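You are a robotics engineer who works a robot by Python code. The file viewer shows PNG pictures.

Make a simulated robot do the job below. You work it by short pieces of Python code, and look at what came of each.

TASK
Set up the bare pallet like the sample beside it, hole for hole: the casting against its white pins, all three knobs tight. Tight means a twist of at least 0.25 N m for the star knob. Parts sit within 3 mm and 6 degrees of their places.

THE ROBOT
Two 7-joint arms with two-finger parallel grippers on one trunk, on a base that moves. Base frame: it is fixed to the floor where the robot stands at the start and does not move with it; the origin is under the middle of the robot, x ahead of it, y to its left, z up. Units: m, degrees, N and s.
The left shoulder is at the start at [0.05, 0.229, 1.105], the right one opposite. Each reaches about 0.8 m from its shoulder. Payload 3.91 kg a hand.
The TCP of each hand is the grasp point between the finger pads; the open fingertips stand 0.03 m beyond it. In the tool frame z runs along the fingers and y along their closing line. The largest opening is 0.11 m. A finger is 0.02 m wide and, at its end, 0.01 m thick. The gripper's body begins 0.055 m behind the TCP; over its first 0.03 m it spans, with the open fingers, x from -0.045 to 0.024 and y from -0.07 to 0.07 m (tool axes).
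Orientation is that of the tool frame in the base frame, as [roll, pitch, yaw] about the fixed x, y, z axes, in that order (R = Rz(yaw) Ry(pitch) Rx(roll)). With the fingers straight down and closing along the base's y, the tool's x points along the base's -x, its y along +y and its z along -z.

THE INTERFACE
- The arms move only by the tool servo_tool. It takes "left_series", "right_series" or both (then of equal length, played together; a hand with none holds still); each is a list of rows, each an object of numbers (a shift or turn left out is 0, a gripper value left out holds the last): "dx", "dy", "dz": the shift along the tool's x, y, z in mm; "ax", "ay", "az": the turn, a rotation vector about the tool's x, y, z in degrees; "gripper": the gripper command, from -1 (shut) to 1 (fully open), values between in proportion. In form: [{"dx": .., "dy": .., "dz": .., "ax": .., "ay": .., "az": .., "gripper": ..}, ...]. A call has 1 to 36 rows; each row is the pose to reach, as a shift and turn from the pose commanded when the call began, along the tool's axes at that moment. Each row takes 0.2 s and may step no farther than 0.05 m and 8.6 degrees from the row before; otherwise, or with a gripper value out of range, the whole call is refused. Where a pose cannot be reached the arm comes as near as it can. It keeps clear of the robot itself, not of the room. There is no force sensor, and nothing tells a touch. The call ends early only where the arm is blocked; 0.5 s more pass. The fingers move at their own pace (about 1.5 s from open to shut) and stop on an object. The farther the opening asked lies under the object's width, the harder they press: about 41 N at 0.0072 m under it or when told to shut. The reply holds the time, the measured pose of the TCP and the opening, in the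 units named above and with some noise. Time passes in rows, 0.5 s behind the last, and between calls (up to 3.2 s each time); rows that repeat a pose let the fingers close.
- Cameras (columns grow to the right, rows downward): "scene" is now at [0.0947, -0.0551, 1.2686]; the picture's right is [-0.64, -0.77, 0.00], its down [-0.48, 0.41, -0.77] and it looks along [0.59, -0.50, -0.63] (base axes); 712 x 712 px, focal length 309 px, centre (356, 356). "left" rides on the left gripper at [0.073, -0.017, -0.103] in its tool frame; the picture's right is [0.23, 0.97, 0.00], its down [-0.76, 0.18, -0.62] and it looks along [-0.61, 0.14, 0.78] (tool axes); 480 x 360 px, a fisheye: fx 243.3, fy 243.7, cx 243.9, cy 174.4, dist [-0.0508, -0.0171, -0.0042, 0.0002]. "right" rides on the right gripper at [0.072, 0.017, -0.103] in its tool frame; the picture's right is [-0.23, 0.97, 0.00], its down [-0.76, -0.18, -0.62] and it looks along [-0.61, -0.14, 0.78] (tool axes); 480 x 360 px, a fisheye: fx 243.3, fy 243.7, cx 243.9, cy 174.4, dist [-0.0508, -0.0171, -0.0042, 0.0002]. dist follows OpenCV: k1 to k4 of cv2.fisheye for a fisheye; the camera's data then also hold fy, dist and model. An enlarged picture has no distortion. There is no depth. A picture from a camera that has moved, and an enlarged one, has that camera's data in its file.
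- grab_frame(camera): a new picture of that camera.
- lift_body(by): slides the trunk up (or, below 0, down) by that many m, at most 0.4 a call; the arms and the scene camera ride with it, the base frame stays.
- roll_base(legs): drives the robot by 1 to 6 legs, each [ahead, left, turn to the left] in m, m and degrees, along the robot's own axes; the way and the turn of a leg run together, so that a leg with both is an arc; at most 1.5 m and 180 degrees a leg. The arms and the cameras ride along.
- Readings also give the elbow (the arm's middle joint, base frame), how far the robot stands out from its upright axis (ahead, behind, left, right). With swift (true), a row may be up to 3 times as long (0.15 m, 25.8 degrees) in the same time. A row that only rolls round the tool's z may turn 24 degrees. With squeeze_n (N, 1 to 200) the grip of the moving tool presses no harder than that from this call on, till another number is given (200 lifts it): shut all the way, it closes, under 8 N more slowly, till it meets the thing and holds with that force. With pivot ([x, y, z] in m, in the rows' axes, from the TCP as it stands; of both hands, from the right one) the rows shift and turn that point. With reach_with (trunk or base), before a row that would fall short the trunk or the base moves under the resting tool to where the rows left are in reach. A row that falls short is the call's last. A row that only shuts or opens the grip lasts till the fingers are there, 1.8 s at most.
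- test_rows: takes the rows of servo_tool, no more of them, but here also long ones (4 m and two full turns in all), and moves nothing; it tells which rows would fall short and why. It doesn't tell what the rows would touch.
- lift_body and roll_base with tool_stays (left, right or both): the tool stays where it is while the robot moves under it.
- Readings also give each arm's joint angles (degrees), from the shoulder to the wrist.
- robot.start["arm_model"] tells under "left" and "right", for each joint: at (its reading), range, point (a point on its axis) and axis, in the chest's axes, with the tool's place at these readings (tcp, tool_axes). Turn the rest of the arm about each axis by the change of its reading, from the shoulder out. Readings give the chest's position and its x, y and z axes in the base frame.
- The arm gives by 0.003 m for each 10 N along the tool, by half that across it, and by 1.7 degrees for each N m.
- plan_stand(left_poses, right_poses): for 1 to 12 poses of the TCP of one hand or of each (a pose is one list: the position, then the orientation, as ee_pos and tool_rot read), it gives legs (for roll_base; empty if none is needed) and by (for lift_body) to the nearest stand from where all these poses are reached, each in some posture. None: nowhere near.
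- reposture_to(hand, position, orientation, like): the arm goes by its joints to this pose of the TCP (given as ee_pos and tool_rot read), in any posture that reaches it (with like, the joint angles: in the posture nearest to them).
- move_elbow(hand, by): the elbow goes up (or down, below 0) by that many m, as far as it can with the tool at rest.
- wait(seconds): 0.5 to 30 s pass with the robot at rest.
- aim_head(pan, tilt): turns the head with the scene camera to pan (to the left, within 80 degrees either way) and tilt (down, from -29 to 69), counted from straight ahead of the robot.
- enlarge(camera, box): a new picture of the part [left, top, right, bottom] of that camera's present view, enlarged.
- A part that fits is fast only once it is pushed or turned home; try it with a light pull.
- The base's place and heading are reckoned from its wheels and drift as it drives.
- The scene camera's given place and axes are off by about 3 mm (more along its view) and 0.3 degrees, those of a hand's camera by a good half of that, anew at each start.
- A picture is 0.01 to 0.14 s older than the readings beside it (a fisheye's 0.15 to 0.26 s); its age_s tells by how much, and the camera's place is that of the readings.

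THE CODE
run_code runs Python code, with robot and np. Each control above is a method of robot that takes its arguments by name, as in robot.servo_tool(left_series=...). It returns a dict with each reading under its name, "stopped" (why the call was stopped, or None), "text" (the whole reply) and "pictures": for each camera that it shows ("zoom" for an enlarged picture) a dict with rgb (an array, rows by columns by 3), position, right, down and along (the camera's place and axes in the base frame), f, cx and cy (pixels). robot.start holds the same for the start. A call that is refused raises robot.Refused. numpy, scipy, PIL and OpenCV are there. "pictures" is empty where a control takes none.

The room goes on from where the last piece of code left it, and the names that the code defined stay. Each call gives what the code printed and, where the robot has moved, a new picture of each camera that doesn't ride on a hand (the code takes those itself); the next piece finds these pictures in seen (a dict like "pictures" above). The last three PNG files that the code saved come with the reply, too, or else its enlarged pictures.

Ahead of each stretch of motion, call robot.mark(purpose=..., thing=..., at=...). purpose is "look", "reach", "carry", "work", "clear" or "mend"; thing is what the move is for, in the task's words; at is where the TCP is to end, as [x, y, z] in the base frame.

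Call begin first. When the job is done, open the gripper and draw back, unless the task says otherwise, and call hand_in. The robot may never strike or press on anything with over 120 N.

Request:
begin()

```text
The code runs in /workdir/runs/start0.
time_s: 0.0
left_ee_pos: [0.3504, -0.038, 1.117]
left_tool_rot: [179.9, 0.0, -180.0]
left_opening: 0.1101
left_joint angles: [113.3, 7.9, -78.1, 92.8, -65.6, 102.9, -89.8]
left_elbow: [0.3311, 0.2527, 1.2321]
right_ee_pos: [0.2619, -0.3241, 1.1703]
right_tool_rot: [180.0, 0.1, 180.0]
right_opening: 0.11
right_joint angles: [10.6, 117.6, 29.5, 118.8, -44.3, 107.3, -139.0]
right_elbow: [0.0386, -0.5002, 1.2558]
trunk travel left (down, up): [-0.325, 0.178]
robot x, y, heading: [0.0019, 0.0001, -0.1]
stands out: [0.406, 0.295, 0.308, 0.573]
chest position: [-0.0003, 0.0001, 1.1045]
chest axes: [[1.0, 0.0, 0.0], [0.0, 1.0, 0.0], [0.0, 0.0, 1.0]]
head pan, tilt: [-40.1, 39.3]
at 0 s; pictures: scene
```

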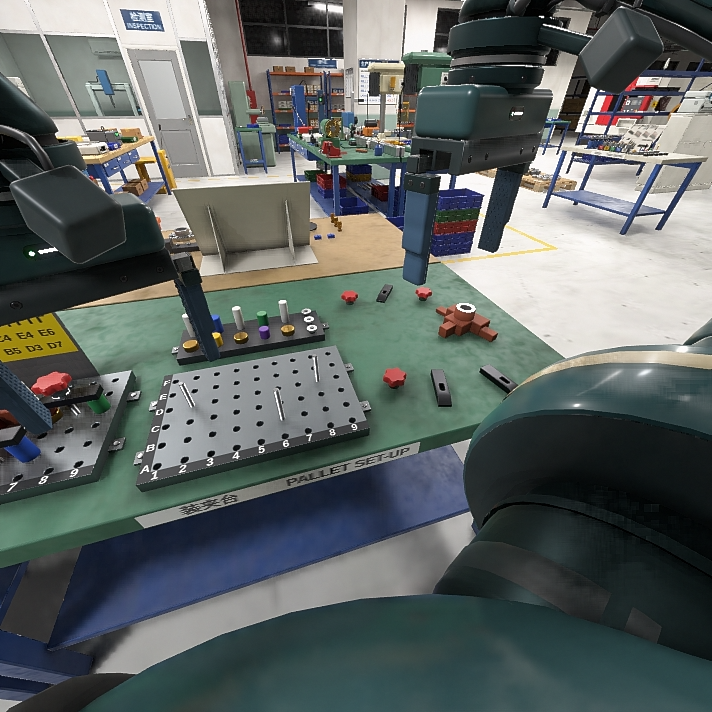

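```python
import json
print({k:(v if k!='pictures' else list(v.keys())) for k,v in robot.start.items() if k not in('text',)})
from PIL import Image
def sv(p,name):
    Image.fromarray(p['rgb'].astype(np.uint8)).save(name)
for c in ['left','right']:
    r=robot.grab_frame(camera=c)
    p=r['pictures'][c]; sv(p,c+'.png'); print({k:v for k,v in p.items() if k!='rgb'})
r=robot.enlarge(camera='scene',box=[130,270,380,520])
p=r['pictures']['zoom']; sv(p,'z.png'); print(p['rgb'].shape,{k:v for k,v in p.items() if k!='rgb'})
```

```text
{'stopped': None, 'time_s': 0.0, 'left_ee_pos': [0.3504, -0.038, 1.117], 'left_tool_rot': [179.9, 0.0, -180.0], 'left_opening': 0.1101, 'left_joint angles': [113.3, 7.9, -78.1, 92.8, -65.6, 102.9, -89.8], 'left_elbow': [0.3311, 0.2527, 1.2321], 'right_ee_pos': [0.2619, -0.3241, 1.1703], 'right_tool_rot': [180.0, 0.1, 180.0], 'right_opening': 0.11, 'right_joint angles': [10.6, 117.6, 29.5, 118.8, -44.3, 107.3, -139.0], 'right_elbow': [0.0386, -0.5002, 1.2558], 'trunk travel left (down, up)': [-0.325, 0.178], 'robot x, y, heading': [0.0019, 0.0001, -0.1], 'stands out': [0.406, 0.295, 0.308, 0.573], 'chest position': [-0.0003, 0.0001, 1.1045], 'chest axes': [[1.0, 0.0, 0.0], [0.0, 1.0, 0.0], [0.0, 0.0, 1.0]], 'head pan, tilt': [-40.1, 39.3], 'pictures': ['scene', 'right', 'left'], 'arm_model': {'left': {'at': [113.32, 7.89, -78.1, 92.79, -65.6, 102.86, -89.83], 'range': [[-66.0, 170.0], [-23.0, 147.0], [-147.0, 147.0], [2.0, 144.0], [-164.0, 164.0], [-115.0, 115.0], [-172.0, 172.0]], 'point': [[0.05, 0.1646, 0.0], [0.05, 0.229, 0.0], [0.1346, 0.2418, 0.0365], [0.3328, 0.2522, 0.1264], [0.3508, 0.1604, 0.1559], [0.3502, -0.0385, 0.2014], [0.3503, -0.0385, 0.1464]], 'axis': [[0.0, -1.0, 0.0], [-0.3959, 0.0, 0.9183], [-0.9096, -0.1372, -0.3921], [0.4134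, -0.2043, -0.8873], [0.0027, 0.9748, -0.2232], [1.0, -0.0026, 0.0008], [-0.0008, 0.0006, 1.0]], 'slides': [False, False, False, False, False, False, False], 'tcp': [0.3504, -0.0386, 0.0114], 'tool_axes': [[-1.0, -0.0004, -0.0008], [-0.0004, 1.0, -0.0006], [0.0008, -0.0006, -1.0]]}, 'right': {'at': [10.65, 117.62, 29.51, 118.77, -44.33, 107.31, -139.03], 'range': [[-66.0, 170.0], [-23.0, 147.0], [-147.0, 147.0], [2.0, 144.0], [-164.0, 164.0], [-115.0, 115.0], [-172.0, 172.0]], 'point': [[0.05, -0.1646, 0.0], [0.05, -0.229, 0.0], [0.042, -0.3114, 0.0424], [0.0389, -0.4991, 0.153], [0.114, -0.4523, 0.1953], [0.261, -0.3245, 0.256], [0.261, -0.3245, 0.201]], 'axis': [[0.0, -1.0, 0.0], [-0.9828, 0.0, -0.1848], [-0.0857, -0.886, 0.4556], [-0.6266, 0.4035, 0.6668], [0.7202, 0.6266, 0.2977], [-0.6563, 0.7545, -0.0004], [0.0003, -0.0003, -1.0]], 'slides': [False, False, False, False, False, False, False], 'tcp': [0.261, -0.3245, 0.066], 'tool_axes': [[-1.0, -0.0008, -0.0003], [-0.0008, 1.0, -0.0003], [0.0003, -0.0003, -1.0]]}}}
{'position': array([ 0.2769, -0.0565,  1.2206]), 'right': array([-0.2267,  0.974 , -0.0023]), 'down': array([0.762 , 0.1789, 0.6224]), 'along': array([ 0.6066,  0.1393, -0.7827]), 'f': 243.3, 'cx': 243.9, 'cy': 174.4, 'fy': 243.7, 'dist': array([-0.0508, -0.0171, -0.0042,  0.0002]), 'model': 'fisheye', 'age_s': 0.175}
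{'position': array([ 0.188 , -0.3086,  1.2751]), 'right': array([0.227 , 0.9739, 0.0014]), 'down': array([ 0.7617, -0.1784,  0.6228]), 'along': array([ 0.6069, -0.1403, -0.7823]), 'f': 243.3, 'cx': 243.9, 'cy': 174.4, 'fy': 243.7, 'dist': array([-0.0508, -0.0171, -0.0042,  0.0002]), 'model': 'fisheye', 'age_s': 0.236}
(712, 712, 3) {'position': array([ 0.0947, -0.0551,  1.2686]), 'right': array([-0.6439, -0.7651,  0.    ]), 'down': array([-0.485 ,  0.4082, -0.7734]), 'along': array([ 0.5917, -0.498 , -0.6339]), 'f': 879.3, 'cx': 643.6, 'cy': 244.9, 'age_s': 0.021}
at 0 s; pictures: left.png, right.png, z.png
```

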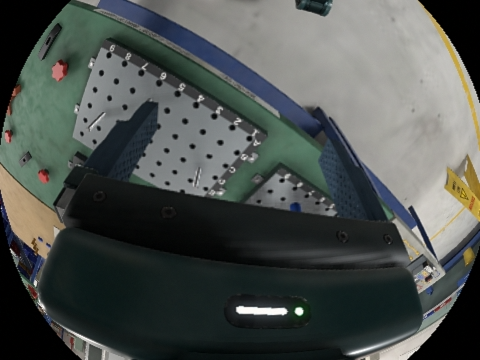

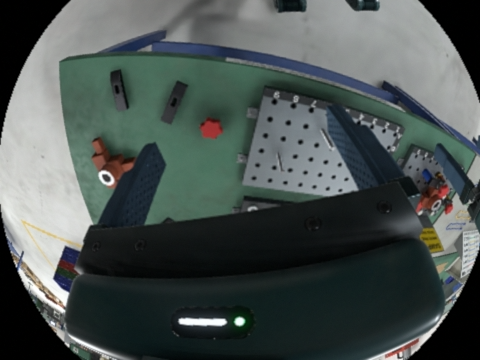

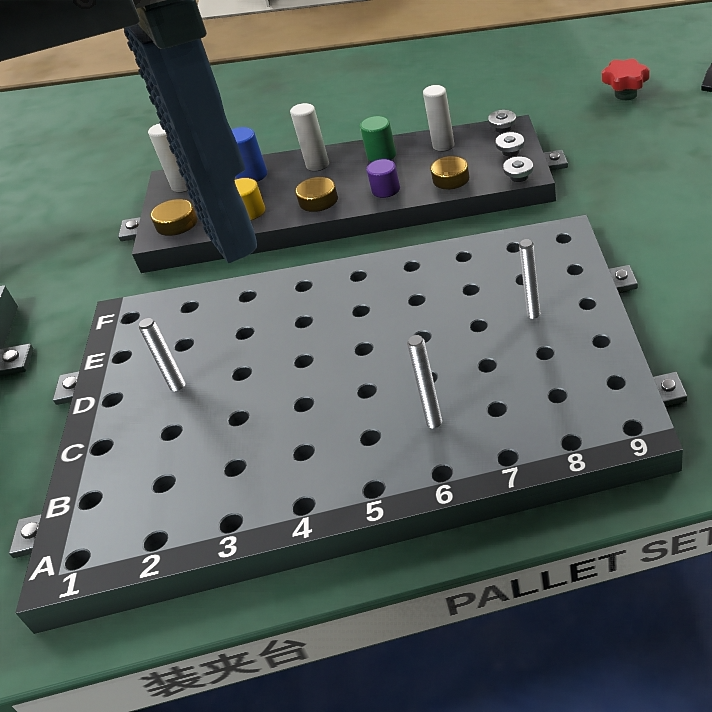

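```python
S0=robot.start['pictures']['scene']
def zoom(box,name,cam='scene'):
    r=robot.enlarge(camera=cam,box=[int(b) for b in box])
    p=r['pictures']['zoom']; sv(p,name); return p
z1=zoom([0,300,200,500],'z1.png')
z2=zoom([330,250,530,450],'z2.png')
z3=zoom([165,250,345,430],'z3.png')
```

```text
at 0 s; pictures: z1.png, z2.png, z3.png
```

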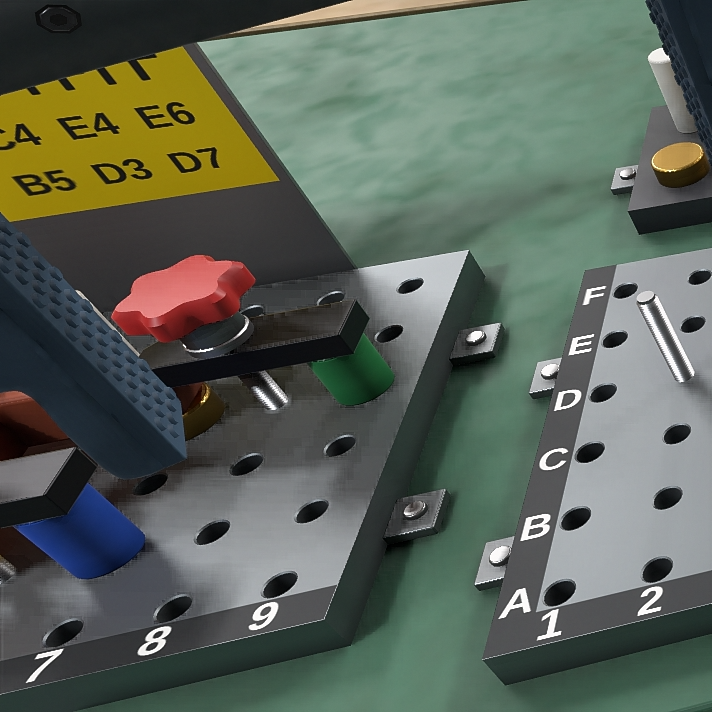

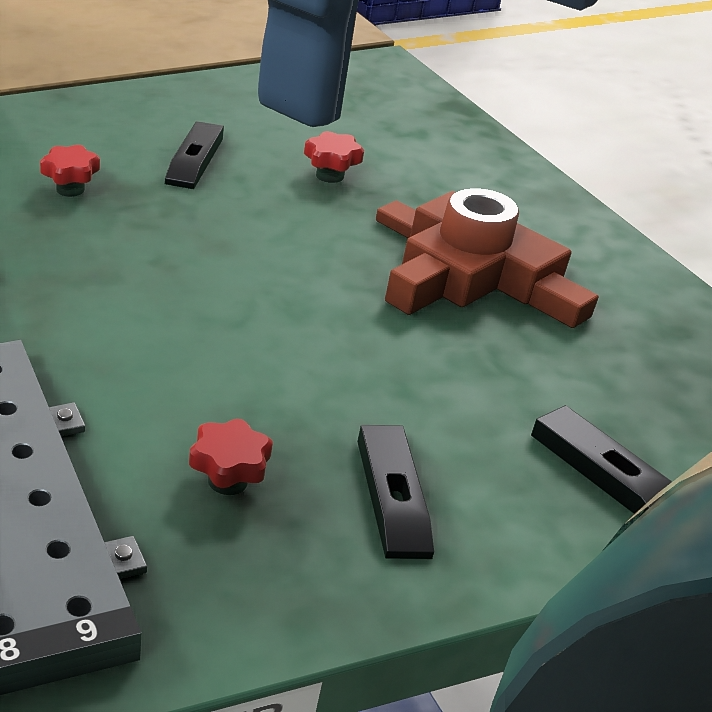

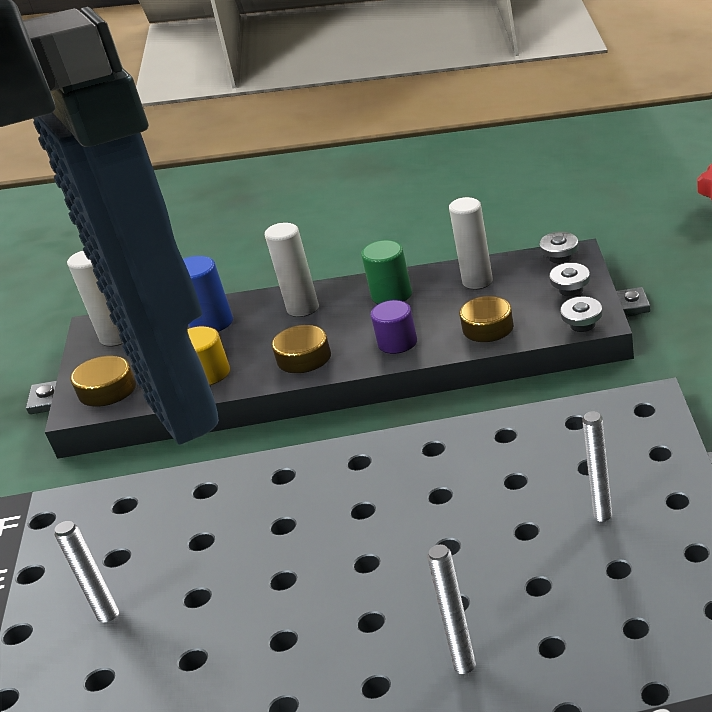

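```python
robot.mark(purpose='look',thing='sample pallet',at=[0.35,-0.038,1.117])
r=robot.aim_head(pan=10,tilt=42)
print(r['text'])
```

```text
time_s: 1.6
left_ee_pos: [0.3504, -0.038, 1.117]
left_tool_rot: [179.9, 0.0, -180.0]
left_opening: 0.1101
left_joint angles: [113.3, 7.9, -78.1, 92.8, -65.6, 102.9, -89.8]
left_elbow: [0.3311, 0.2527, 1.2321]
right_ee_pos: [0.2619, -0.3241, 1.1703]
right_tool_rot: [180.0, 0.1, 180.0]
right_opening: 0.11
right_joint angles: [10.6, 117.6, 29.5, 118.8, -44.3, 107.3, -139.0]
right_elbow: [0.0386, -0.5002, 1.2558]
trunk travel left (down, up): [-0.325, 0.178]
robot x, y, heading: [0.0019, 0.0001, -0.1]
stands out: [0.406, 0.295, 0.308, 0.573]
chest position: [-0.0003, 0.0001, 1.1045]
chest axes: [[1.0, 0.0, 0.0], [0.0, 1.0, 0.0], [0.0, 0.0, 1.0]]
head pan, tilt: [10.0, 42.1]
at 2 s; pictures: scene
```

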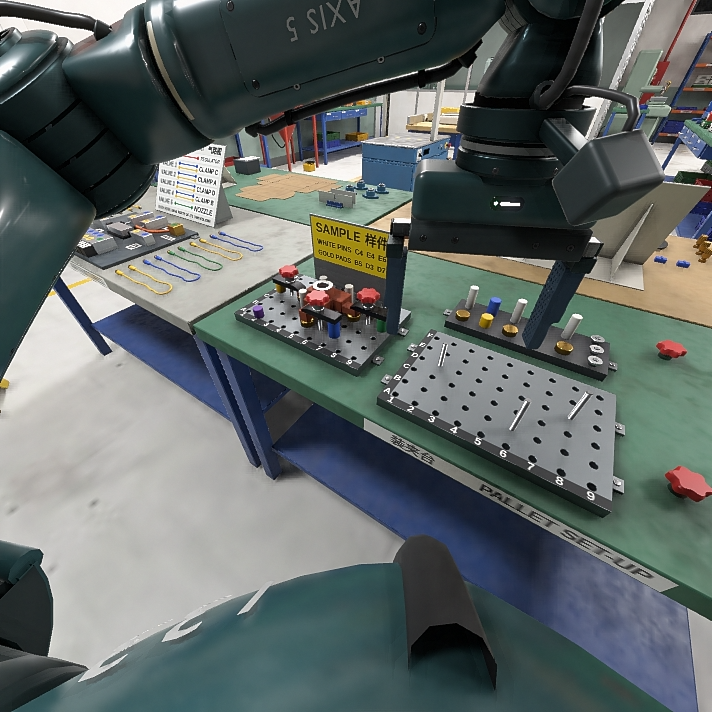

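```python
S1=seen['scene']; print({k:v for k,v in S1.items() if k!='rgb'})
za=zoom([225,205,415,395],'z1.png')
zb=zoom([235,250,350,365],'z2.png')
zc=zoom([295,255,410,370],'z3.png')
```

```text
{'position': array([0.1116, 0.0144, 1.2646]), 'right': array([ 0.1728, -0.985 ,  0.    ]), 'down': array([-0.6598, -0.1157, -0.7425]), 'along': array([ 0.7313,  0.1283, -0.6699]), 'f': 308.7, 'cx': 356.0, 'cy': 356.0, 'age_s': 0.032}
at 2 s; pictures: z1.png, z2.png, z3.png
```

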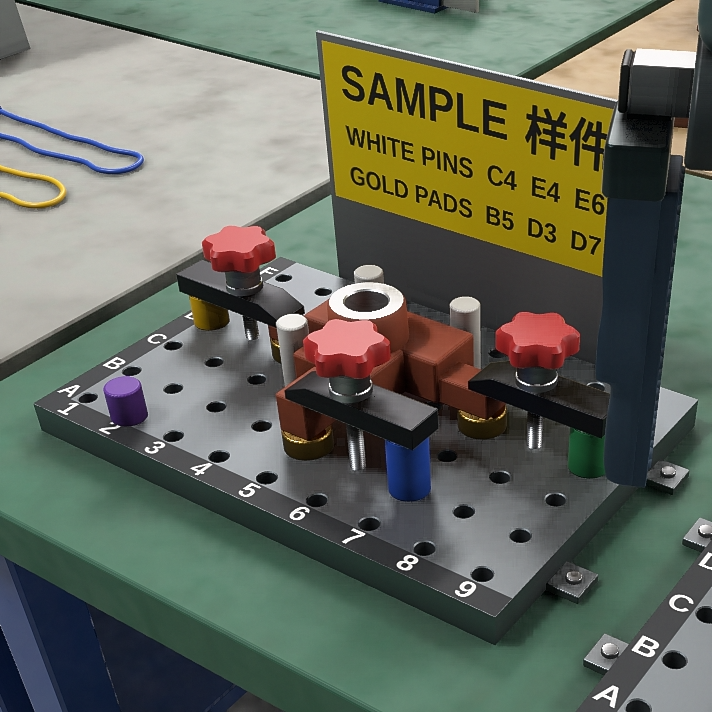

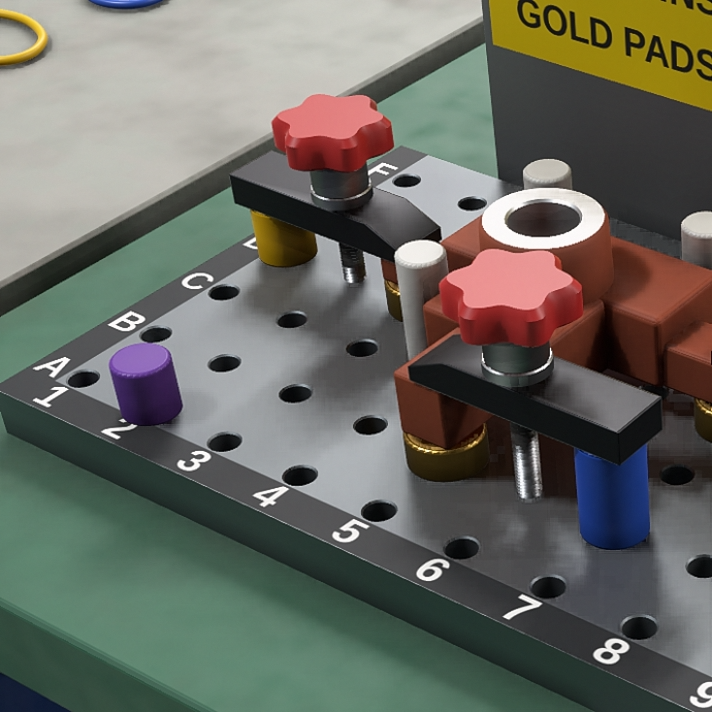

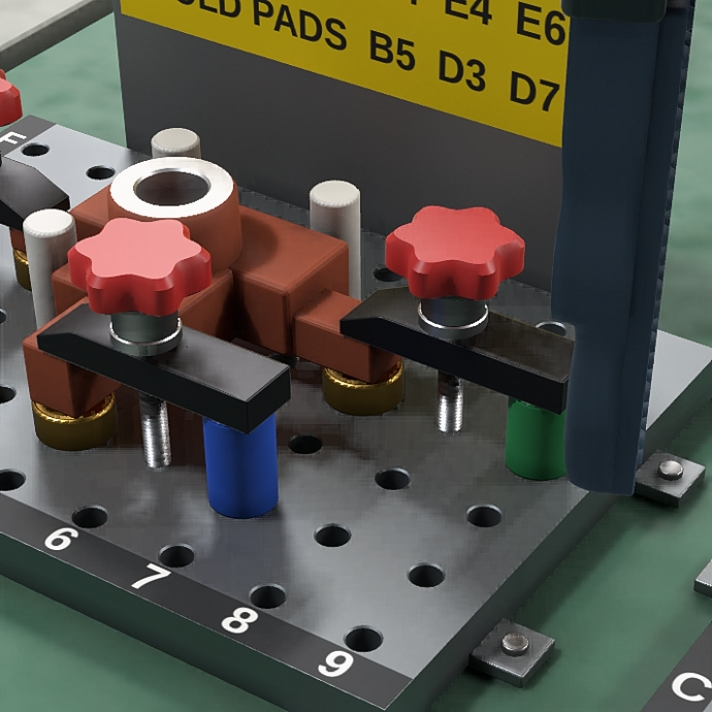

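```python
zp0=p  # zoom of pallet from first head pose
zp1=zoom([370,270,640,540],'z1.png')
zr1=zoom([440,235,630,425],'z2.png')
import cv2
from scipy.spatial.transform import Rotation as Rot
from scipy.optimize import least_squares
def proj(p,X):
    X=np.atleast_2d(np.array(X,float)); d=X-p['position']
    x=d@p['right'];y=d@p['down'];z=d@p['along']
    if p.get('model')=='fisheye':
        r=np.hypot(x,y); th=np.arctan2(r,z); k=p['dist']
        td=th*(1+k[0]*th**2+k[1]*th**4+k[2]*th**6+k[3]*th**8)
        s=td/np.maximum(r,1e-12)
        return np.stack([p['cx']+p['f']*x*s,p['cy']+p['fy']*y*s],1)
    return np.stack([p['cx']+p['f']*x/z,p['cy']+p.get('fy',p['f'])*y/z],1)
def ray(p,uv):
    u,v=uv
    x=(u-p['cx'])/p['f'];y=(v-p['cy'])/p.get('fy',p['f'])
    if p.get('model')=='fisheye':
        td=np.hypot(x,y);k=p['dist'];th=td
        for _ in range(20):
            th=td/(1+k[0]*th**2+k[1]*th**4+k[2]*th**6+k[3]*th**8)
        s=np.sin(th)/max(td,1e-12); d=x*s*p['right']+y*s*p['down']+np.cos(th)*p['along']
    else: d=x*p['right']+y*p['down']+p['along']
    return d/np.linalg.norm(d)
def onz(p,uv,z):
    d=ray(p,uv); return p['position']+d*(z-p['position'][2])/d[2]
def tri(obs):
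    A=np.zeros((3,3));b=np.zeros(3)
    for p,uv in obs:
        d=ray(p,uv);M=np.eye(3)-np.outer(d,d);A+=M;b+=M@p['position']
    return np.linalg.solve(A,b)
def darkblobs(p,thr=45,amin=40,amax=900):
    g=p['rgb'].max(2).astype(np.uint8)
    n,lab,st,ce=cv2.connectedComponentsWithStats((g<thr).astype(np.uint8))
    return [(round(ce[i][0],1),round(ce[i][1],1),st[i][4]) for i in range(1,n) if amin<st[i][4]<amax]
print(darkblobs(zp0)); print(darkblobs(zp1))
```

```text
64(307.1), np.int32(134)), (np.float64(360.4), np.float64(311.0), np.int32(140)), (np.float64(129.6), np.float64(317.9), np.int32(140)), (np.float64(303.0), np.float64(321.9), np.int32(145)), (np.float64(478.3), np.float64(325.9), np.int32(150)), (np.float64(244.1), np.float64(333.2), np.int32(151)), (np.float64(424.1), np.float64(335.5), np.int32(73)), (np.float64(600.6), np.float64(341.5), np.int32(157)), (np.float64(183.5), np.float64(344.8), np.int32(154)), (np.float64(363.1), np.float64(349.2), np.int32(158)), (np.float64(544.5), np.float64(353.2), np.int32(165)), (np.float64(121.0), np.float64(356.9), np.int32(165)), (np.float64(303.1), np.float64(361.2), np.int32(169)), (np.float64(486.9), np.float64(365.5), np.int32(174)), (np.float64(11.0), np.float64(374.8), np.int32(332)), (np.float64(241.3), np.float64(373.7), np.int32(177)), (np.float64(615.6), np.float64(382.6), np.int32(189)), (np.float64(366.3), np.float64(391.1), np.int32(186)), (np.float64(557.0), np.float64(395.8), np.int32(192)), (np.float64(111.6), np.float64(399.8), np.int32(188)), (np.float64(63.3), np.float64(400.5), np.int32(77)), (np.float64(674.7), np.float64(404.0), np.int32(237)), (np.float64(303.2), np.float64(404.4), np.int32(200)), (np.float64(496.5), np.float64(409.3), np.int32(205)), (np.float64(238.1), np.float64(418.4),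 np.int32(209)), (np.float64(632.2), np.float64(427.9), np.int32(229)), (np.float64(170.8), np.float64(432.6), np.int32(218)), (np.float64(369.8), np.float64(437.7), np.int32(223)), (np.float64(570.7), np.float64(442.7), np.int32(230)), (np.float64(101.3), np.float64(447.2), np.int32(231)), (np.float64(303.2), np.float64(452.6), np.int32(237)), (np.float64(507.1), np.float64(457.9), np.int32(239)), (np.float64(234.6), np.float64(467.9), np.int32(248)), (np.float64(441.5), np.float64(473.4), np.int32(254)), (np.float64(163.3), np.float64(483.9), np.int32(261)), (np.float64(373.4), np.float64(489.5), np.int32(265)), (np.float64(89.9), np.float64(500.2), np.int32(274)), (np.float64(303.1), np.float64(506.1), np.int32(276)), (np.float64(230.5), np.float64(523.5), np.int32(298)), (np.float64(685.1), np.float64(534.6), np.int32(54)), (np.float64(155.0), np.float64(541.3), np.int32(311)), (np.float64(654.0), np.float64(550.6), np.int32(159)), (np.float64(473.5), np.float64(580.1), np.int32(661)), (np.float64(686.3), np.float64(549.3), np.int32(45)), (np.float64(20.9), np.float64(553.2), np.int32(89)), (np.float64(76.8), np.float64(559.7), np.int32(326)), (np.float64(611.6), np.float64(559.1), np.int32(156)), (np.float64(580.7), np.float64(570.3), np.int32(270)), (np.float64(208.9), np.float64(566.4), np.int32(53)), (np.float64(549.0), np.float64(581.2), np.int32(162)), (np.float64(519.2), np.float64(589.2), np.int32(170)), (np.float64(491.6), np.float64(595.4), np.int32(226)), (np.float64(458.3), np.float64(601.7), np.int32(252)), (np.float64(281.6), np.float64(646.5), np.int32(150)), (np.float64(284.3), np.float64(653.0), np.int32(79)), (np.float64(236.1), np.float64(655.4), np.int32(42)), (np.float64(286.4), np.float64(660.5), np.int32(68))]
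[(np.float64(43.1), np.float64(17.3), np.int32(82)), (np.float64(29.7), np.float64(80.1), np.int32(93)), (np.float64(648.9), np.float64(88.9), np.int32(55)), (np.float64(3.4), np.float64(92.1), np.int32(74)), (np.float64(46.9), np.float64(96.9), np.int32(65)), (np.float64(683.0), np.float64(97.7), np.int32(42)), (np.float64(199.8), np.float64(118.2), np.int32(53)), (np.float64(242.5), np.float64(128.4), np.int32(357)), (np.float64(32.8), np.float64(158.6), np.int32(105)), (np.float64(365.3), np.float64(168.3), np.int32(471)), (np.float64(8.0), np.float64(180.4), np.int32(91)), (np.float64(175.3), np.float64(179.7), np.int32(86)), (np.float64(592.0), np.float64(193.9), np.int32(145)), (np.float64(14.9), np.float64(234.3), np.int32(427)), (np.float64(220.4), np.float64(196.2), np.int32(93)), (np.float64(156.9), np.float64(205.0), np.int32(97)), (np.float64(506.5), np.float64(215.3), np.int32(529)), (np.float64(104.9), np.float64(212.4), np.int32(55)), (np.float64(267.2), np.float64(213.3), np.int32(99)), (np.float64(587.5), np.float64(222.0), np.int32(163)), (np.float64(204.2), np.float64(223.0), np.int32(84)), (np.float64(316.6), np.float64(231.5), np.int32(110)), (np.float64(136.7), np.float64(232.1), np.int32(110)), (np.float64(251.2), np.float64(241.2), np.int32(112)), (np.float64(584.4), np.float64(252.2), np.int32(161)), (np.float64(368.5), np.float64(250.5), np.int32(115)), (np.float64(115.1), np.float64(261.2), np.int32(128)), (np.float64(302.0), np.float64(260.7), np.int32(120)), (np.float64(636.7), np.float64(262.7), np.int32(137)), (np.float64(423.1), np.float64(270.5), np.int32(127)), (np.float64(233.8), np.float64(271.2), np.int32(128)), (np.float64(163.7), np.float64(282.0), np.int32(137)), (np.float64(355.6), np.float64(281.2), np.int32(134)), (np.float64(286.4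), np.float64(292.4), np.int32(143)), (np.float64(480.6), np.float64(291.6), np.int32(139)), (np.float64(91.6), np.float64(293.0), np.int32(144)), (np.float64(35.8), np.float64(298.4), np.int32(61)), (np.float64(412.1), np.float64(303.0), np.int32(142)), (np.float64(215.1), np.float64(303.7), np.int32(150)), (np.float64(341.8), np.float64(314.7), np.int32(155)), (np.float64(541.4), np.float64(313.8), np.int32(150)), (np.float64(141.6), np.float64(315.5), np.int32(155)), (np.float64(66.1), np.float64(327.4), np.int32(165)), (np.float64(269.2), np.float64(326.6), np.int32(159)), (np.float64(471.8), np.float64(325.9), np.int32(161)), (np.float64(605.5), np.float64(337.4), np.int32(167)), (np.float64(194.6), np.float64(339.0), np.int32(172)), (np.float64(399.6), np.float64(337.8), np.int32(154)), (np.float64(117.7), np.float64(351.9), np.int32(182)), (np.float64(326.6), np.float64(351.1), np.int32(177)), (np.float64(534.5), np.float64(349.9), np.int32(163)), (np.float64(462.3), np.float64(363.2), np.int32(183)), (np.float64(250.5), np.float64(364.1), np.int32(184)), (np.float64(602.0), np.float64(375.8), np.int32(193)), (np.float64(172.3), np.float64(377.6), np.int32(198)), (np.float64(383.4), np.float64(374.5), np.int32(89)), (np.float64(310.0), np.float64(390.7), np.int32(207)), (np.float64(451.9), np.float64(404.1), np.int32(216)), (np.float64(230.3), np.float64(405.0), np.int32(218)), (np.float64(598.1), np.float64(418.0), np.int32(222)), (np.float64(652.5), np.float64(416.8), np.int32(45)), (np.float64(655.2), np.float64(432.9), np.int32(180)), (np.float64(292.0), np.float64(434.1), np.int32(240)), (np.float64(520.7), np.float64(433.4), np.int32(236)), (np.float64(440.7), np.float64(449.0), np.int32(253)), (np.float64(79.8), np.float64(451.3), np.int32(81)), (np.float64(73.7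), np.float64(458.2), np.int32(108)), (np.float64(357.7), np.float64(465.3), np.int32(269)), (np.float64(593.8), np.float64(464.1), np.int32(264)), (np.float64(111.1), np.float64(473.2), np.int32(258)), (np.float64(512.4), np.float64(481.2), np.int32(276)), (np.float64(152.3), np.float64(491.2), np.int32(125)), (np.float64(149.6), np.float64(500.4), np.int32(133)), (np.float64(428.1), np.float64(498.5), np.int32(290)), (np.float64(337.5), np.float64(575.1), np.int32(729)), (np.float64(589.3), np.float64(515.4), np.int32(310)), (np.float64(503.2), np.float64(534.0), np.int32(329)), (np.float64(646.7), np.float64(564.3), np.int32(75)), (np.float64(584.0), np.float64(572.0), np.int32(378)), (np.float64(304.9), np.float64(576.2), np.int32(280)), (np.float64(650.9), np.float64(586.3), np.int32(310)), (np.float64(335.3), np.float64(595.7), np.int32(294)), (np.float64(363.1), np.float64(612.5), np.int32(204)), (np.float64(395.4), np.float64(629.9), np.int32(205)), (np.float64(436.3), np.float64(649.1), np.int32(255)), (np.float64(477.3), np.float64(662.4), np.int32(87)), (np.float64(538.8), np.float64(683.6), np.int32(93)), (np.float64(531.2), np.float64(691.4), np.int32(54)), (np.float64(525.3), np.float64(697.4), np.int32(47)), (np.float64(517.2), np.float64(702.2), np.int32(66))]
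at 2 s; pictures: z1.png, z2.png
```

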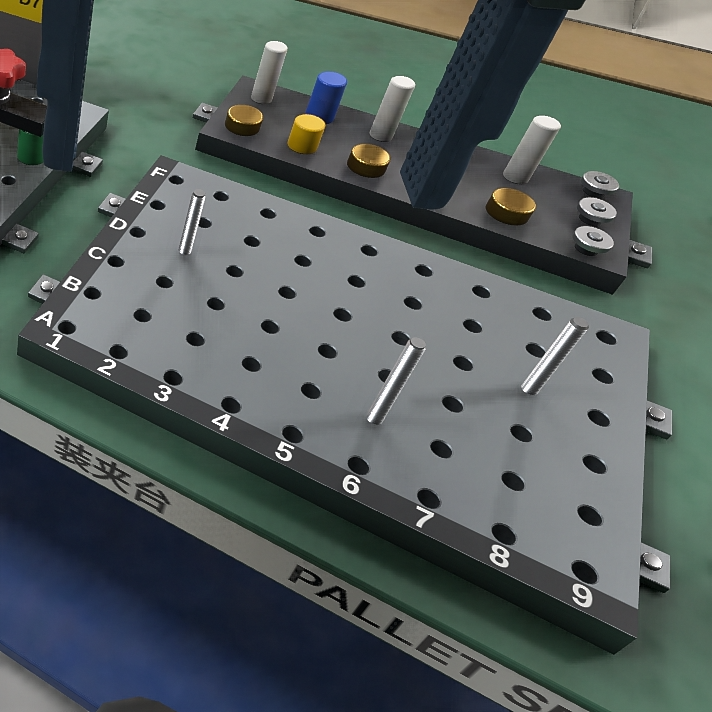

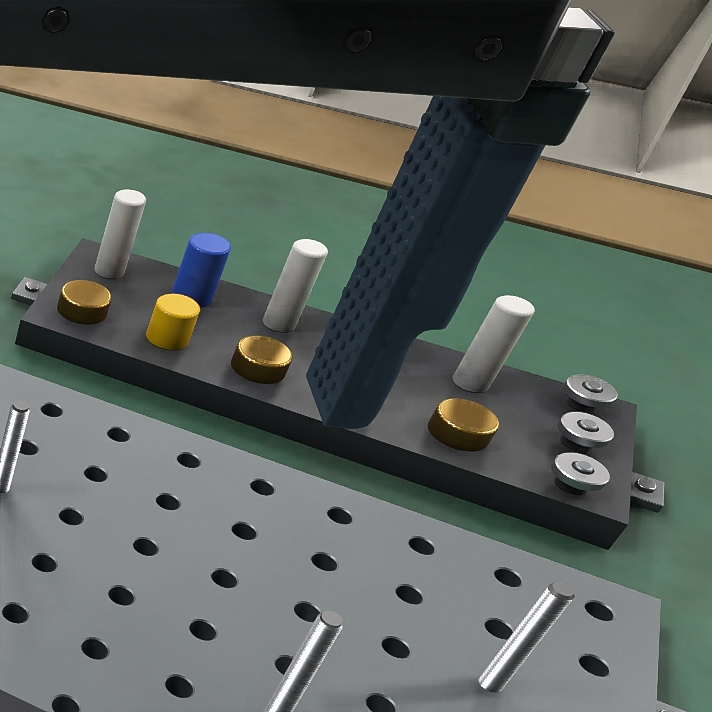

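```python
def gridpts(P):
    x0,y0,z,yaw,s=P[:5]
    e1=np.array([np.cos(yaw),np.sin(yaw),0]);e2=np.array([-np.sin(yaw),np.cos(yaw),0])
    return {(r,c):np.array([x0,y0,z])+s*(c*e1+r*e2) for r in range(6) for c in range(9)}
def match(p,corners,thr=45,amin=40,amax=900,tol=4):
    src=np.float32([k[::-1] for k in corners]);dst=np.float32(list(corners.values()))
    H,_=cv2.findHomography(src,dst)
    B=np.array(darkblobs(p,thr,amin,amax),float);out={}
    for r in range(6):
        for c in range(9):
            q=H@[c,r,1];q=q[:2]/q[2];d=np.hypot(*(B[:,:2]-q).T);i=d.argmin()
            if d[i]<tol: out[(r,c)]=B[i,:2]+0.5
    return out
m0=match(zp0,{(0,0):(76.8,559.7),(0,8):(632.2,427.9),(5,0):(129.6,317.9),(5,8):(563,238)},tol=2)
m1=match(zp1,{(0,0):(66.1,327.4),(0,8):(584,572),(5,0):(175.3,179.7),(5,8):(605.5,337.4)},tol=2)
print(len(m0),len(m1))
def res(P,obs):
    g=gridpts(P);o=[]
    for p,m in obs:
        o.append((proj(p,[g[k] for k in m])-np.array(list(m.values()))).ravel())
    return np.concatenate(o)
s=least_squares(res,[0.5,0,0.85,-2.0,0.04],args=([(zp0,m0),(zp1,m1)],),loss='soft_l1')
print(s.x,np.degrees(s.x[3]),np.std(s.fun))
for sp in (0.035,0.04):
  for o in ([(zp0,m0)],[(zp1,m1)]):
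    t=least_squares(lambda P:res(np.r_[P,sp],o),s.x[:4],loss='soft_l1');print(sp,t.x,np.degrees(t.x[3]),np.std(t.fun))
```

```text
48 50
[ 0.47017393  0.0084467   0.85743599 -1.97958318  0.03703713] -113.4217612761952 0.1899798359826923
0.035 [ 0.44932975  0.00500562  0.8802988  -1.97981639] -113.43512349857247 0.13534347404997052
0.035 [ 0.45061581  0.00866042  0.87959946 -1.97939033] -113.4107117726219 0.19979646807734988
0.04 [ 0.49999114  0.01359214  0.8248272  -1.97981639] -113.43512349850378 0.13534347404827893
0.04 [ 0.49904663  0.00784048  0.82459938 -1.97939033] -113.41071177274225 0.19979646807829124
at 2 s; pictures: none, as the robot has not moved
```

```python
zR=zoom([230,65,410,245],'z1.png','right')
zL=zoom([65,25,275,235],'z2.png','left')
for q in (zR,zL): print(q['rgb'].shape,{k:v for k,v in q.items() if k!='rgb'})
zR2=zoom([50,40,240,230],'z3.png','right')
```

```text
(480, 480, 3) {'position': array([ 0.188 , -0.3086,  1.2751]), 'right': array([0.2269, 0.9739, 0.0015]), 'down': array([ 0.7617, -0.1784,  0.6228]), 'along': array([ 0.6069, -0.1403, -0.7823]), 'f': 466.1, 'cx': 28.9, 'cy': 299.8, 'age_s': 0.247}
(480, 480, 3) {'position': array([ 0.2769, -0.0565,  1.2206]), 'right': array([-0.2267,  0.9739, -0.0023]), 'down': array([0.762 , 0.1789, 0.6224]), 'along': array([ 0.6066,  0.1393, -0.7828]), 'f': 328.2, 'cx': 429.8, 'cy': 363.9, 'age_s': 0.186}
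at 2 s; pictures: z1.png, z2.png, z3.png
```

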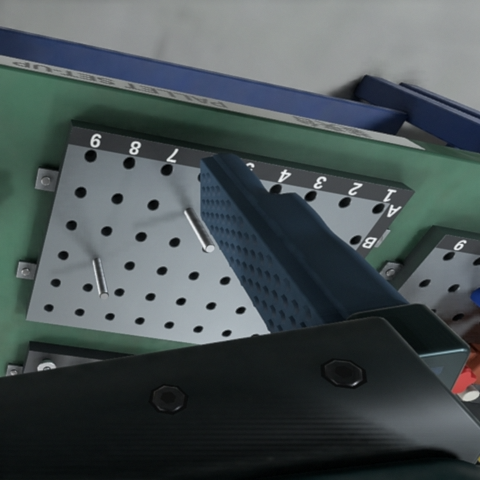

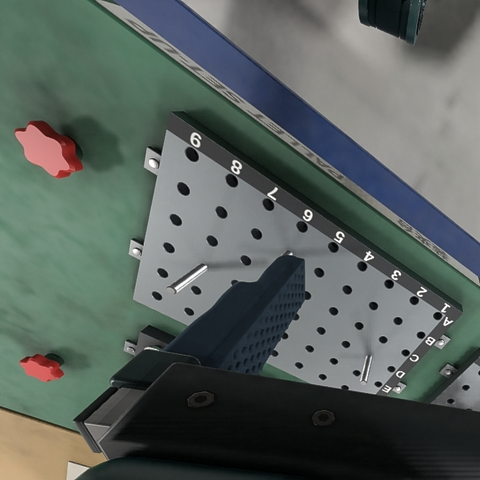

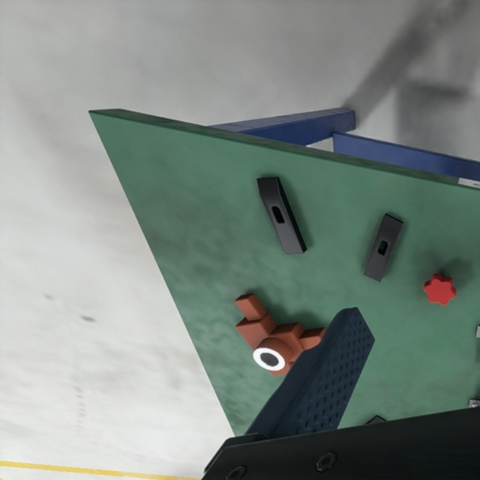

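```python
mR=match(zR,{(0,8):(91,156),(0,0):(378,208),(5,8):(48,308),(5,3):(198,329)},thr=50,amin=20,amax=300,tol=2) 
print(len(mR))
mR2=match(zR,{(0,8):(91,156),(0,0):(378,208),(5,8):(48,308),(5,4):(168,325)},thr=50,amin=20,amax=300,tol=2) 
print(len(mR2))
g=gridpts(s.x)
for k in [(0,8),(0,0),(5,8),(5,3),(3,8)]: print(k,proj(zR,g[k]),proj(zL,g[k]))
def automatch(p,g,thr,amin,amax,tol,off=(0,0)):
    B=np.array(darkblobs(p,thr,amin,amax),float);out={}
    for k,X in g.items():
        q=proj(p,X)[0]+off;d=np.hypot(*(B[:,:2]+.5-q).T);i=d.argmin()
        if d[i]<tol: out[k]=B[i,:2]+.5
    return out
mR=automatch(zR,g,50,20,300,7);mL=automatch(zL,g,50,15,300,6)
print(len(mR),len(mL))
obs=[(zp0,m0),(zp1,m1),(zR,mR),(zL,mL)]
s=least_squares(res,s.x,args=(obs,),loss='soft_l1');print(s.x,np.degrees(s.x[3]),np.std(s.fun))
for sp in (0.035,0.036,0.0375,0.04):
  for o in obs:
    t=least_squares(lambda P:res(np.r_[P,sp],[o]),s.x[:4],loss='soft_l1');print(sp,t.x.round(4),np.degrees(t.x[3]).round(2),np.median(abs(t.fun)).round(2))
```

```text
33
33
(0, 8) [[118.37600442 141.21750627]] [[192.50261092 139.9916588 ]]
(0, 0) [[411.40392835 195.22448833]] [[446.00462139 310.23043765]]
(5, 8) [[ 70.41235702 299.45795091]] [[156.60955349 289.60326965]]
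(5, 3) [[222.01065928 321.12061295]] [[302.59258326 361.97022243]]
(3, 8) [[ 86.9228934  244.98680955]] [[168.72663978 239.09609838]]
1 8
[ 0.47082997  0.00852501  0.85675461 -1.97967888  0.03710933] -113.42724480136401 1.044745250954505
0.035 [ 0.4493  0.005   0.8803 -1.9798] -113.44 0.07
0.035 [ 0.4506  0.0087  0.8796 -1.9794] -113.41 0.07
0.035 [ 0.474   0.0031  0.8568 -1.98  ] -113.45 0.0
0.035 [ 4.7320e-01 -1.3000e-03  8.7060e-01 -1.9807e+00] -113.49 0.17
0.036 [ 0.4595  0.0067  0.8692 -1.9798] -113.44 0.07
0.036 [ 0.4603  0.0085  0.8686 -1.9794] -113.41 0.07
0.036 [ 0.4715  0.006   0.856  -1.9799] -113.44 0.0
0.036 [ 4.7880e-01  3.0000e-04  8.6060e-01 -1.9807e+00] -113.49 0.17
0.0375 [ 0.4747  0.0093  0.8526 -1.9798] -113.44 0.07
0.0375 [ 0.4748  0.0083  0.8521 -1.9794] -113.41 0.07
0.0375 [ 0.4677  0.0104  0.8548 -1.9797] -113.43 0.0
0.0375 [ 0.4873  0.0026  0.8456 -1.9807] -113.49 0.17
0.04 [ 0.5     0.0136  0.8248 -1.9798] -113.44 0.07
0.04 [ 0.499   0.0078  0.8246 -1.9794] -113.41 0.07
0.04 [ 0.4616  0.0178  0.8526 -1.9794] -113.41 0.0
0.04 [ 0.5013  0.0066  0.8206 -1.9807] -113.49 0.17
at 2 s; pictures: none, as the robot has not moved
```

```python
mR=mR2
mL=match(zL,{(0,8):(192,154),(0,0):(437,315),(5,8):(157,295),(3,8):(169,247),(0,4):(335,247)},thr=55,amin=15,amax=300,tol=2); print(len(mL))
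obs=[(zp0,m0),(zp1,m1),(zR,mR),(zL,mL)]
s=least_squares(res,s.x,args=(obs,),loss='soft_l1');print(s.x,np.degrees(s.x[3]),np.std(s.fun))
for sp in (0.038,0.039,0.04,0.041,0.042):
  for o in obs:
    t=least_squares(lambda P:res(np.r_[P,sp],[o]),s.x[:4],loss='soft_l1');print(sp,t.x.round(4),np.degrees(t.x[3]).round(2),np.median(abs(t.fun)).round(2))
```

```text
29
[ 0.50210205  0.00985037  0.82018373 -1.9779194   0.04052527] -113.32643356746661 3.275350892323105
0.038 [ 0.4797  0.0102  0.847  -1.9798] -113.44 0.07
0.038 [ 0.4797  0.0082  0.8466 -1.9794] -113.41 0.07
0.038 [ 0.4877 -0.0105  0.8443 -1.9835] -113.64 0.05
0.038 [ 0.4897  0.0033  0.8411 -1.9808] -113.49 0.09
0.039 [ 0.4899  0.0119  0.8359 -1.9798] -113.44 0.07
0.039 [ 0.4894  0.008   0.8356 -1.9794] -113.41 0.07
0.039 [ 0.4956 -0.0027  0.8329 -1.9835] -113.64 0.05
0.039 [ 0.4953  0.0049  0.8311 -1.9808] -113.49 0.09
0.04 [ 0.5     0.0136  0.8248 -1.9798] -113.44 0.07
0.04 [ 0.499   0.0078  0.8246 -1.9794] -113.41 0.07
0.04 [ 0.5034  0.0052  0.8216 -1.9835] -113.64 0.05
0.04 [ 0.5009  0.0065  0.8211 -1.9808] -113.49 0.09
0.041 [ 0.5101  0.0153  0.8137 -1.9798] -113.44 0.07
0.041 [ 0.5087  0.0077  0.8136 -1.9794] -113.41 0.07
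0.041 [ 0.5113  0.013   0.8102 -1.9835] -113.64 0.05
0.041 [ 0.5065  0.008   0.8111 -1.9808] -113.49 0.09
0.042 [ 0.5203  0.017   0.8026 -1.9798] -113.44 0.07
0.042 [ 0.5184  0.0075  0.8026 -1.9794] -113.41 0.07
0.042 [ 0.5192  0.0209  0.7989 -1.9835] -113.64 0.05
0.042 [ 0.5121  0.0096  0.8011 -1.9808] -113.49 0.09
at 2 s; pictures: none, as the robot has not moved
```

```python
PAL=np.array([0.502,0.007,0.822,np.radians(-113.5)])
def Tp(P=None):
    P=PAL if P is None else P
    T=np.eye(4);T[:3,:3]=Rot.from_euler('z',P[3]).as_matrix();T[:3,3]=P[:3];return T
def camT(p):
    T=np.eye(4);T[:3,0]=p['right'];T[:3,1]=p['down'];T[:3,2]=p['along'];T[:3,3]=p['position']
    U,_,Vt=np.linalg.svd(T[:3,:3]);T[:3,:3]=U@Vt;return T
def withT(p,T):
    q=dict(p);q['right'],q['down'],q['along'],q['position']=T[:3,0],T[:3,1],T[:3,2],T[:3,3];return q
def se3(x):
    T=np.eye(4);T[:3,:3]=Rot.from_rotvec(x[3:6]).as_matrix();T[:3,3]=x[:3];return T
def hole(k): return np.array([k[1]*0.04,k[0]*0.04,0])
def pnp(p,m):
    T0=np.linalg.inv(Tp())@camT(p)
    X=[hole(k) for k in m];U=np.array(list(m.values()))
    s=least_squares(lambda x:(proj(withT(p,T0@se3(x)),X)-U).ravel(),np.zeros(6),loss='soft_l1',f_scale=0.3)
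    print('corr mm',(s.x[:3]*1000).round(1),'deg',np.degrees(s.x[3:]).round(2),'med',np.median(abs(s.fun)).round(2))
    return T0@se3(s.x)
C0=pnp(zp0,m0);C1=pnp(zp1,m1);CR=pnp(zR,mR);CL=pnp(zL,mL)
a0=withT(z3,C0);a1=withT(zr1,C1)
np.set_printoptions(precision=4,suppress=True,linewidth=160)
def tr(n,o):
    X=tri(o);print(n,X,[ (proj(p,X)[0]-uv).round(1) for p,uv in o]);return X
tr('pin2 top',[(a0,(282,231)),(a1,(309,247))])
tr('pin3 top',[(a0,(465,205)),(a1,(514,304))])
tr('pad1 top',[(a0,(102,372)),(a1,(85,293))])
tr('pad2 top',[(a0,(300,340)),(a1,(262,350))])
tr('pad3 top',[(a0,(486,310)),(a1,(465,415))])
tr('wash1 peg',[(a0,(581,307)),(a1,(583,467))])
tr('wash2 peg',[(a0,(569,272)),(a1,(588,426))])
tr('wash3 peg',[(a0,(558,239)),(a1,(593,386))])
tr('rack corner',[(a0,(630,333)),(a1,(627,525))])
tr('rack corner',[(a0,(597,239)),(a1,(637,405))])
tr('rack corner',[(a0,(47,431)),(a1,(21,319))])
tr('stud D2',[(a0,(65,528)),(withT(zp1,C1),(198,193))])
tr('stud B6',[(a0,(439,552)),(a1,(331,620))])
tr('stud D8',[(a0,(592,417)),(a1,(562,590))])
tr('stud D8',[(a0,(592,417)),(withT(zR,CR),(104,294))])
tr('stud B6',[(a0,(439,552)),(withT(zR,CR),(210,249))])
b0=withT(z2,C0);b1=withT(zR2,CR)
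tr('knob1',[(b0,(231,446)),(b1,(440,290))])
tr('boss',[(b0,(483,205)),(b1,(269,360))])
tr('clampA slot',[(b0,(397,486)),(b1,(384,247))])
tr('clampB slot',[(b0,(620,463)),(b1,(279,214))])
```

```text
corr mm [ 2.7 -1.   5.7] deg [0.04 0.12 0.01] med 0.05
corr mm [0.2 0.5 4.2] deg [0.04 0.12 0.02] med 0.05
corr mm [ 1.2  0.  -1. ] deg [ 0.04  0.06 -0.13] med 0.04
corr mm [-0.6  0.2 -1. ] deg [-0.2   0.12  0.01] med 0.05
pin2 top [0.1308 0.3811 0.0491] [array([-0.1, -0.3]), array([-0.1,  0.3])]
pin3 top [0.2444 0.377  0.0516] [array([-0.1, -0.3]), array([-0.1,  0.3])]
pad1 top [0.0158 0.3294 0.0006] [array([-0.2, -0.5]), array([-0.1,  0.5])]
pad2 top [ 0.1299  0.3315 -0.0007] [array([-0.1, -0.2]), array([-0.1,  0.2])]
pad3 top [0.2451 0.3301 0.0002] [array([-0., -0.]), array([-0.,  0.])]
wash1 peg [0.3022 0.2993 0.0114] [array([0. , 0.1]), array([ 0. , -0.1])]
wash2 peg [0.3018 0.3388 0.0129] [array([0.2, 0.7]), array([ 0.2, -0.8])]
wash3 peg [0.3018 0.3817 0.0131] [array([0.2, 0.6]), array([ 0.2, -0.7])]
rack corner [0.3277 0.2733 0.0033] [array([0.3, 0.8]), array([ 0.3, -1. ])]
rack corner [ 0.3316  0.4056 -0.005 ] [array([-0.1, -0.2]), array([-0.1,  0.3])]
rack corner [-0.012   0.2895 -0.0074] [array([-0., -0.]), array([-0.,  0.])]
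stud D2 [0.0375 0.1266 0.0537] [array([0., 0.]), array([ 0., -0.])]
stud B6 [0.2002 0.0415 0.0735] [array([0.2, 0.6]), array([ 0.2, -0.7])]
stud D8 [0.28   0.1203 0.0669] [array([0.2, 0.4]), array([ 0.1, -0.5])]
stud D8 [0.2804 0.1179 0.0679] [array([1.7, 1.7]), array([0.5, 1. ])]
stud B6 [0.2    0.04   0.0757] [array([-0.6, -0.6]), array([-0.2, -0.3])]
knob1 [0.4358 0.0799 0.0089] [array([1.4, 0.9]), array([0.4, 0.6])]
boss [0.699  0.2455 0.0324] [array([0.3, 0.1]), array([0.1, 0.1])]
clampA slot [ 0.5204  0.0341 -0.0038] [array([1.3, 0.6]), array([0.4, 0.5])]
clampB slot [ 0.6569  0.0147 -0.0051] [array([1.8, 0.4]), array([0.7, 0.6])]
at 2 s; pictures: none, as the robot has not moved
```

```python
s0=withT(S0,C0);s1=withT(S1,C1)
R0=robot.start['pictures']['right'];L0=robot.start['pictures']['left']
zt=-0.022
for uv in [(0,552),(135,517),(420,441),(565,358),(440,262)]: print('table',uv,onz(s0,uv,zt))
for uv in [(194,325),(365,420),(711,606)]: print('table',uv,onz(s1,uv,zt))
for n,uv in dict(knob2=(349,295),knob3=(424,292)).items(): print(n,onz(s0,uv,0.009))
print('clampC',onz(s0,(385,292),-0.008))
tr('knob2',[(s0,(349.8,294.5)),(s1,(671,346))])
print('leg foot',onz(s1,(272,479),-0.822),onz(s1,(256,467),-0.822))
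w1=zoom([250,0,400,60],'z1.png','right')
w2=zoom([250,0,380,80],'z2.png','left')
for uv in [(275,12),(305,12),(350,10),(380,10)]: print(onz(R0,uv,0.08))
for uv in [(297,10),(330,15)]: print(onz(L0,uv,0.08))
```

```text
table (0, 552) [-0.1889 -0.0607 -0.022 ]
table (135, 517) [-0.0267 -0.062  -0.022 ]
table (420, 441) [ 0.4279 -0.0616 -0.022 ]
table (565, 358) [ 0.859   0.0517 -0.022 ]
table (440, 262) [ 0.8545  0.6487 -0.022 ]
table (194, 325) [-0.5369 -0.0574 -0.022 ]
table (365, 420) [-0.0245 -0.0665 -0.022 ]
table (711, 606) [ 0.4569 -0.0676 -0.022 ]
knob2 [0.4377 0.4401 0.009 ]
knob3 [0.6568 0.3944 0.009 ]
clampC [ 0.558   0.4577 -0.008 ]
knob2 [ 0.4539  0.4906 -0.017 ] [array([-0. , -0.2]), array([-0.1,  0.2])]
leg foot [-0.4901 -0.0336 -0.822 ] [-0.5873 -0.0327 -0.822 ]
[ 0.2008 -0.1599  0.08  ]
[ 0.2182 -0.0144  0.08  ]
[0.2128 0.2332 0.08  ]
[0.1985 0.4299 0.08  ]
[0.1823 0.1653 0.08  ]
[0.1456 0.3224 0.08  ]
at 2 s; pictures: z1.png, z2.png
```

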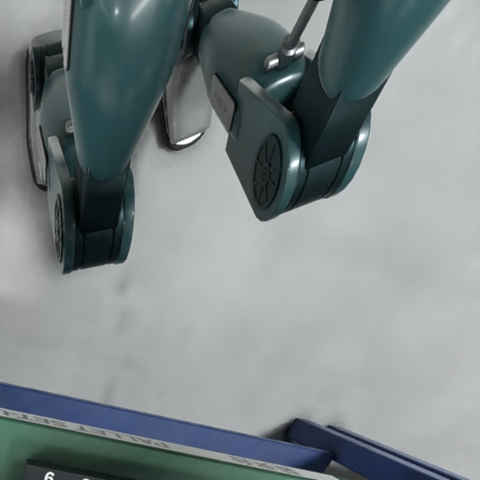

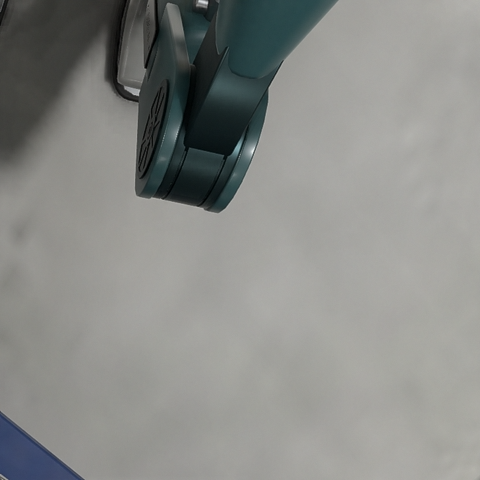

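```python
tr('left knee',[(w1,(266,219)),(w2,(140,196))])
tr('left foot',[(w1,(175,148)),(w2,(126,97))])
def onv(p,uv,v):
    d=ray(p,uv); return p['position']+d*(v-p['position'][1])/d[1]
for v in (-0.04,0.0): print(onv(s0,(50,643),v),onv(s0,(467,507),v),onv(s1,(276,447),v))
AM=robot.start['arm_model']
def fk(arm,q,chest=np.eye(4),pts=False):
    m=AM[arm];T=np.eye(4);P=[]
    for i in range(7):
        a=np.array(m['axis'][i]);a=a/np.linalg.norm(a);pt=np.array(m['point'][i])
        P.append((chest@T@np.r_[pt,1])[:3])
        R=Rot.from_rotvec(a*np.radians(q[i]-m['at'][i])).as_matrix()
        M=np.eye(4);M[:3,:3]=R;M[:3,3]=pt-R@pt;T=T@M
    E=np.eye(4);E[:3,:3]=np.array(m['tool_axes']).T;E[:3,3]=m['tcp']
    U,_,Vt=np.linalg.svd(E[:3,:3]);E[:3,:3]=U@Vt
    return (chest@T@E,np.array(P)) if pts else chest@T@E
def ik(arm,T,chest,q0,w=0.02):
    rg=np.array(AM[arm]['range']);lo=rg[:,0]+2;hi=rg[:,1]-2
    q0=np.clip(q0,lo+.1,hi-.1)
    def f(q):
        E=fk(arm,q,chest)
        return np.r_[(E[:3,3]-T[:3,3])*1000,np.degrees(Rot.from_matrix(E[:3,:3]@T[:3,:3].T).as_rotvec())*3,w*(q-q0)]
    s=least_squares(f,q0,bounds=(lo,hi));return s.x,np.linalg.norm(s.fun[:6])
def pose6(T): return list(map(float,np.r_[T[:3,3],Rot.from_matrix(T[:3,:3]).as_euler('xyz',degrees=True)]))
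def toolP(pos,yaw=0,pitch=0):
    # tool pose in pallet frame; yaw 0: hand camera on the robot's side (-v), fingers close along u; pitch>0: fingers lean away from camera side
    R0_=np.array([[0,-1,0],[-1,0,0],[0,0,-1]]).T.astype(float)
    T=np.eye(4);T[:3,:3]=Rot.from_euler('z',yaw,degrees=True).as_matrix()@R0_@Rot.from_euler('y',-pitch,degrees=True).as_matrix();T[:3,3]=pos;return T
print(toolP([0,0,0],0,20)); print(pose6(Tp()@toolP([0,0,0])))
for name,ps in dict(rack=[[0.015,0.38,0.06],[0.3,0.38,0.03],[0,0.12,0.03],[0.32,0.12,0.03],[0.2,0.04,0.12]],loose=[[0.44,0.44,0.03],[0.56,0.46,0.01],[0.66,0.39,0.03],[0.7,0.245,0.05],[0.04,0.12,0.1]]).items():
    print(name,robot.plan_stand(right_poses=[pose6(Tp()@toolP(x)) for x in ps])['text'])
```

```text
left knee [0.2074 0.0984 0.4339] [array([-0. ,  0.1]), array([-0.1, -0. ])]
left foot [ 0.0611  0.1196 -0.0253] [array([ 0.1, -0.3]), array([-0.3,  0.4])]
[-0.3678 -0.04   -0.4507] [ 0.6513 -0.04   -0.4604] [-0.3758 -0.04   -0.4627]
[-0.4454  0.     -0.5681] [ 0.7075  0.     -0.5791] [-0.4415  0.     -0.576 ]
[[ 0.     -1.      0.      0.    ]
 [-0.9397  0.      0.342   0.    ]
 [-0.342   0.     -0.9397  0.    ]
 [ 0.      0.      0.      1.    ]]
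[0.502, 0.007, 0.822, 180.0, 0.0, 156.50000000000003]
rack legs: [[0.15, 0.0, 0.0], [0.0, 0.0, 30.0]]
by: -0.2
loose legs: [[0.0, -0.3, 0.0], [0.0, 0.0, 60.0]]
by: 0.0
at 2 s; pictures: scene
```

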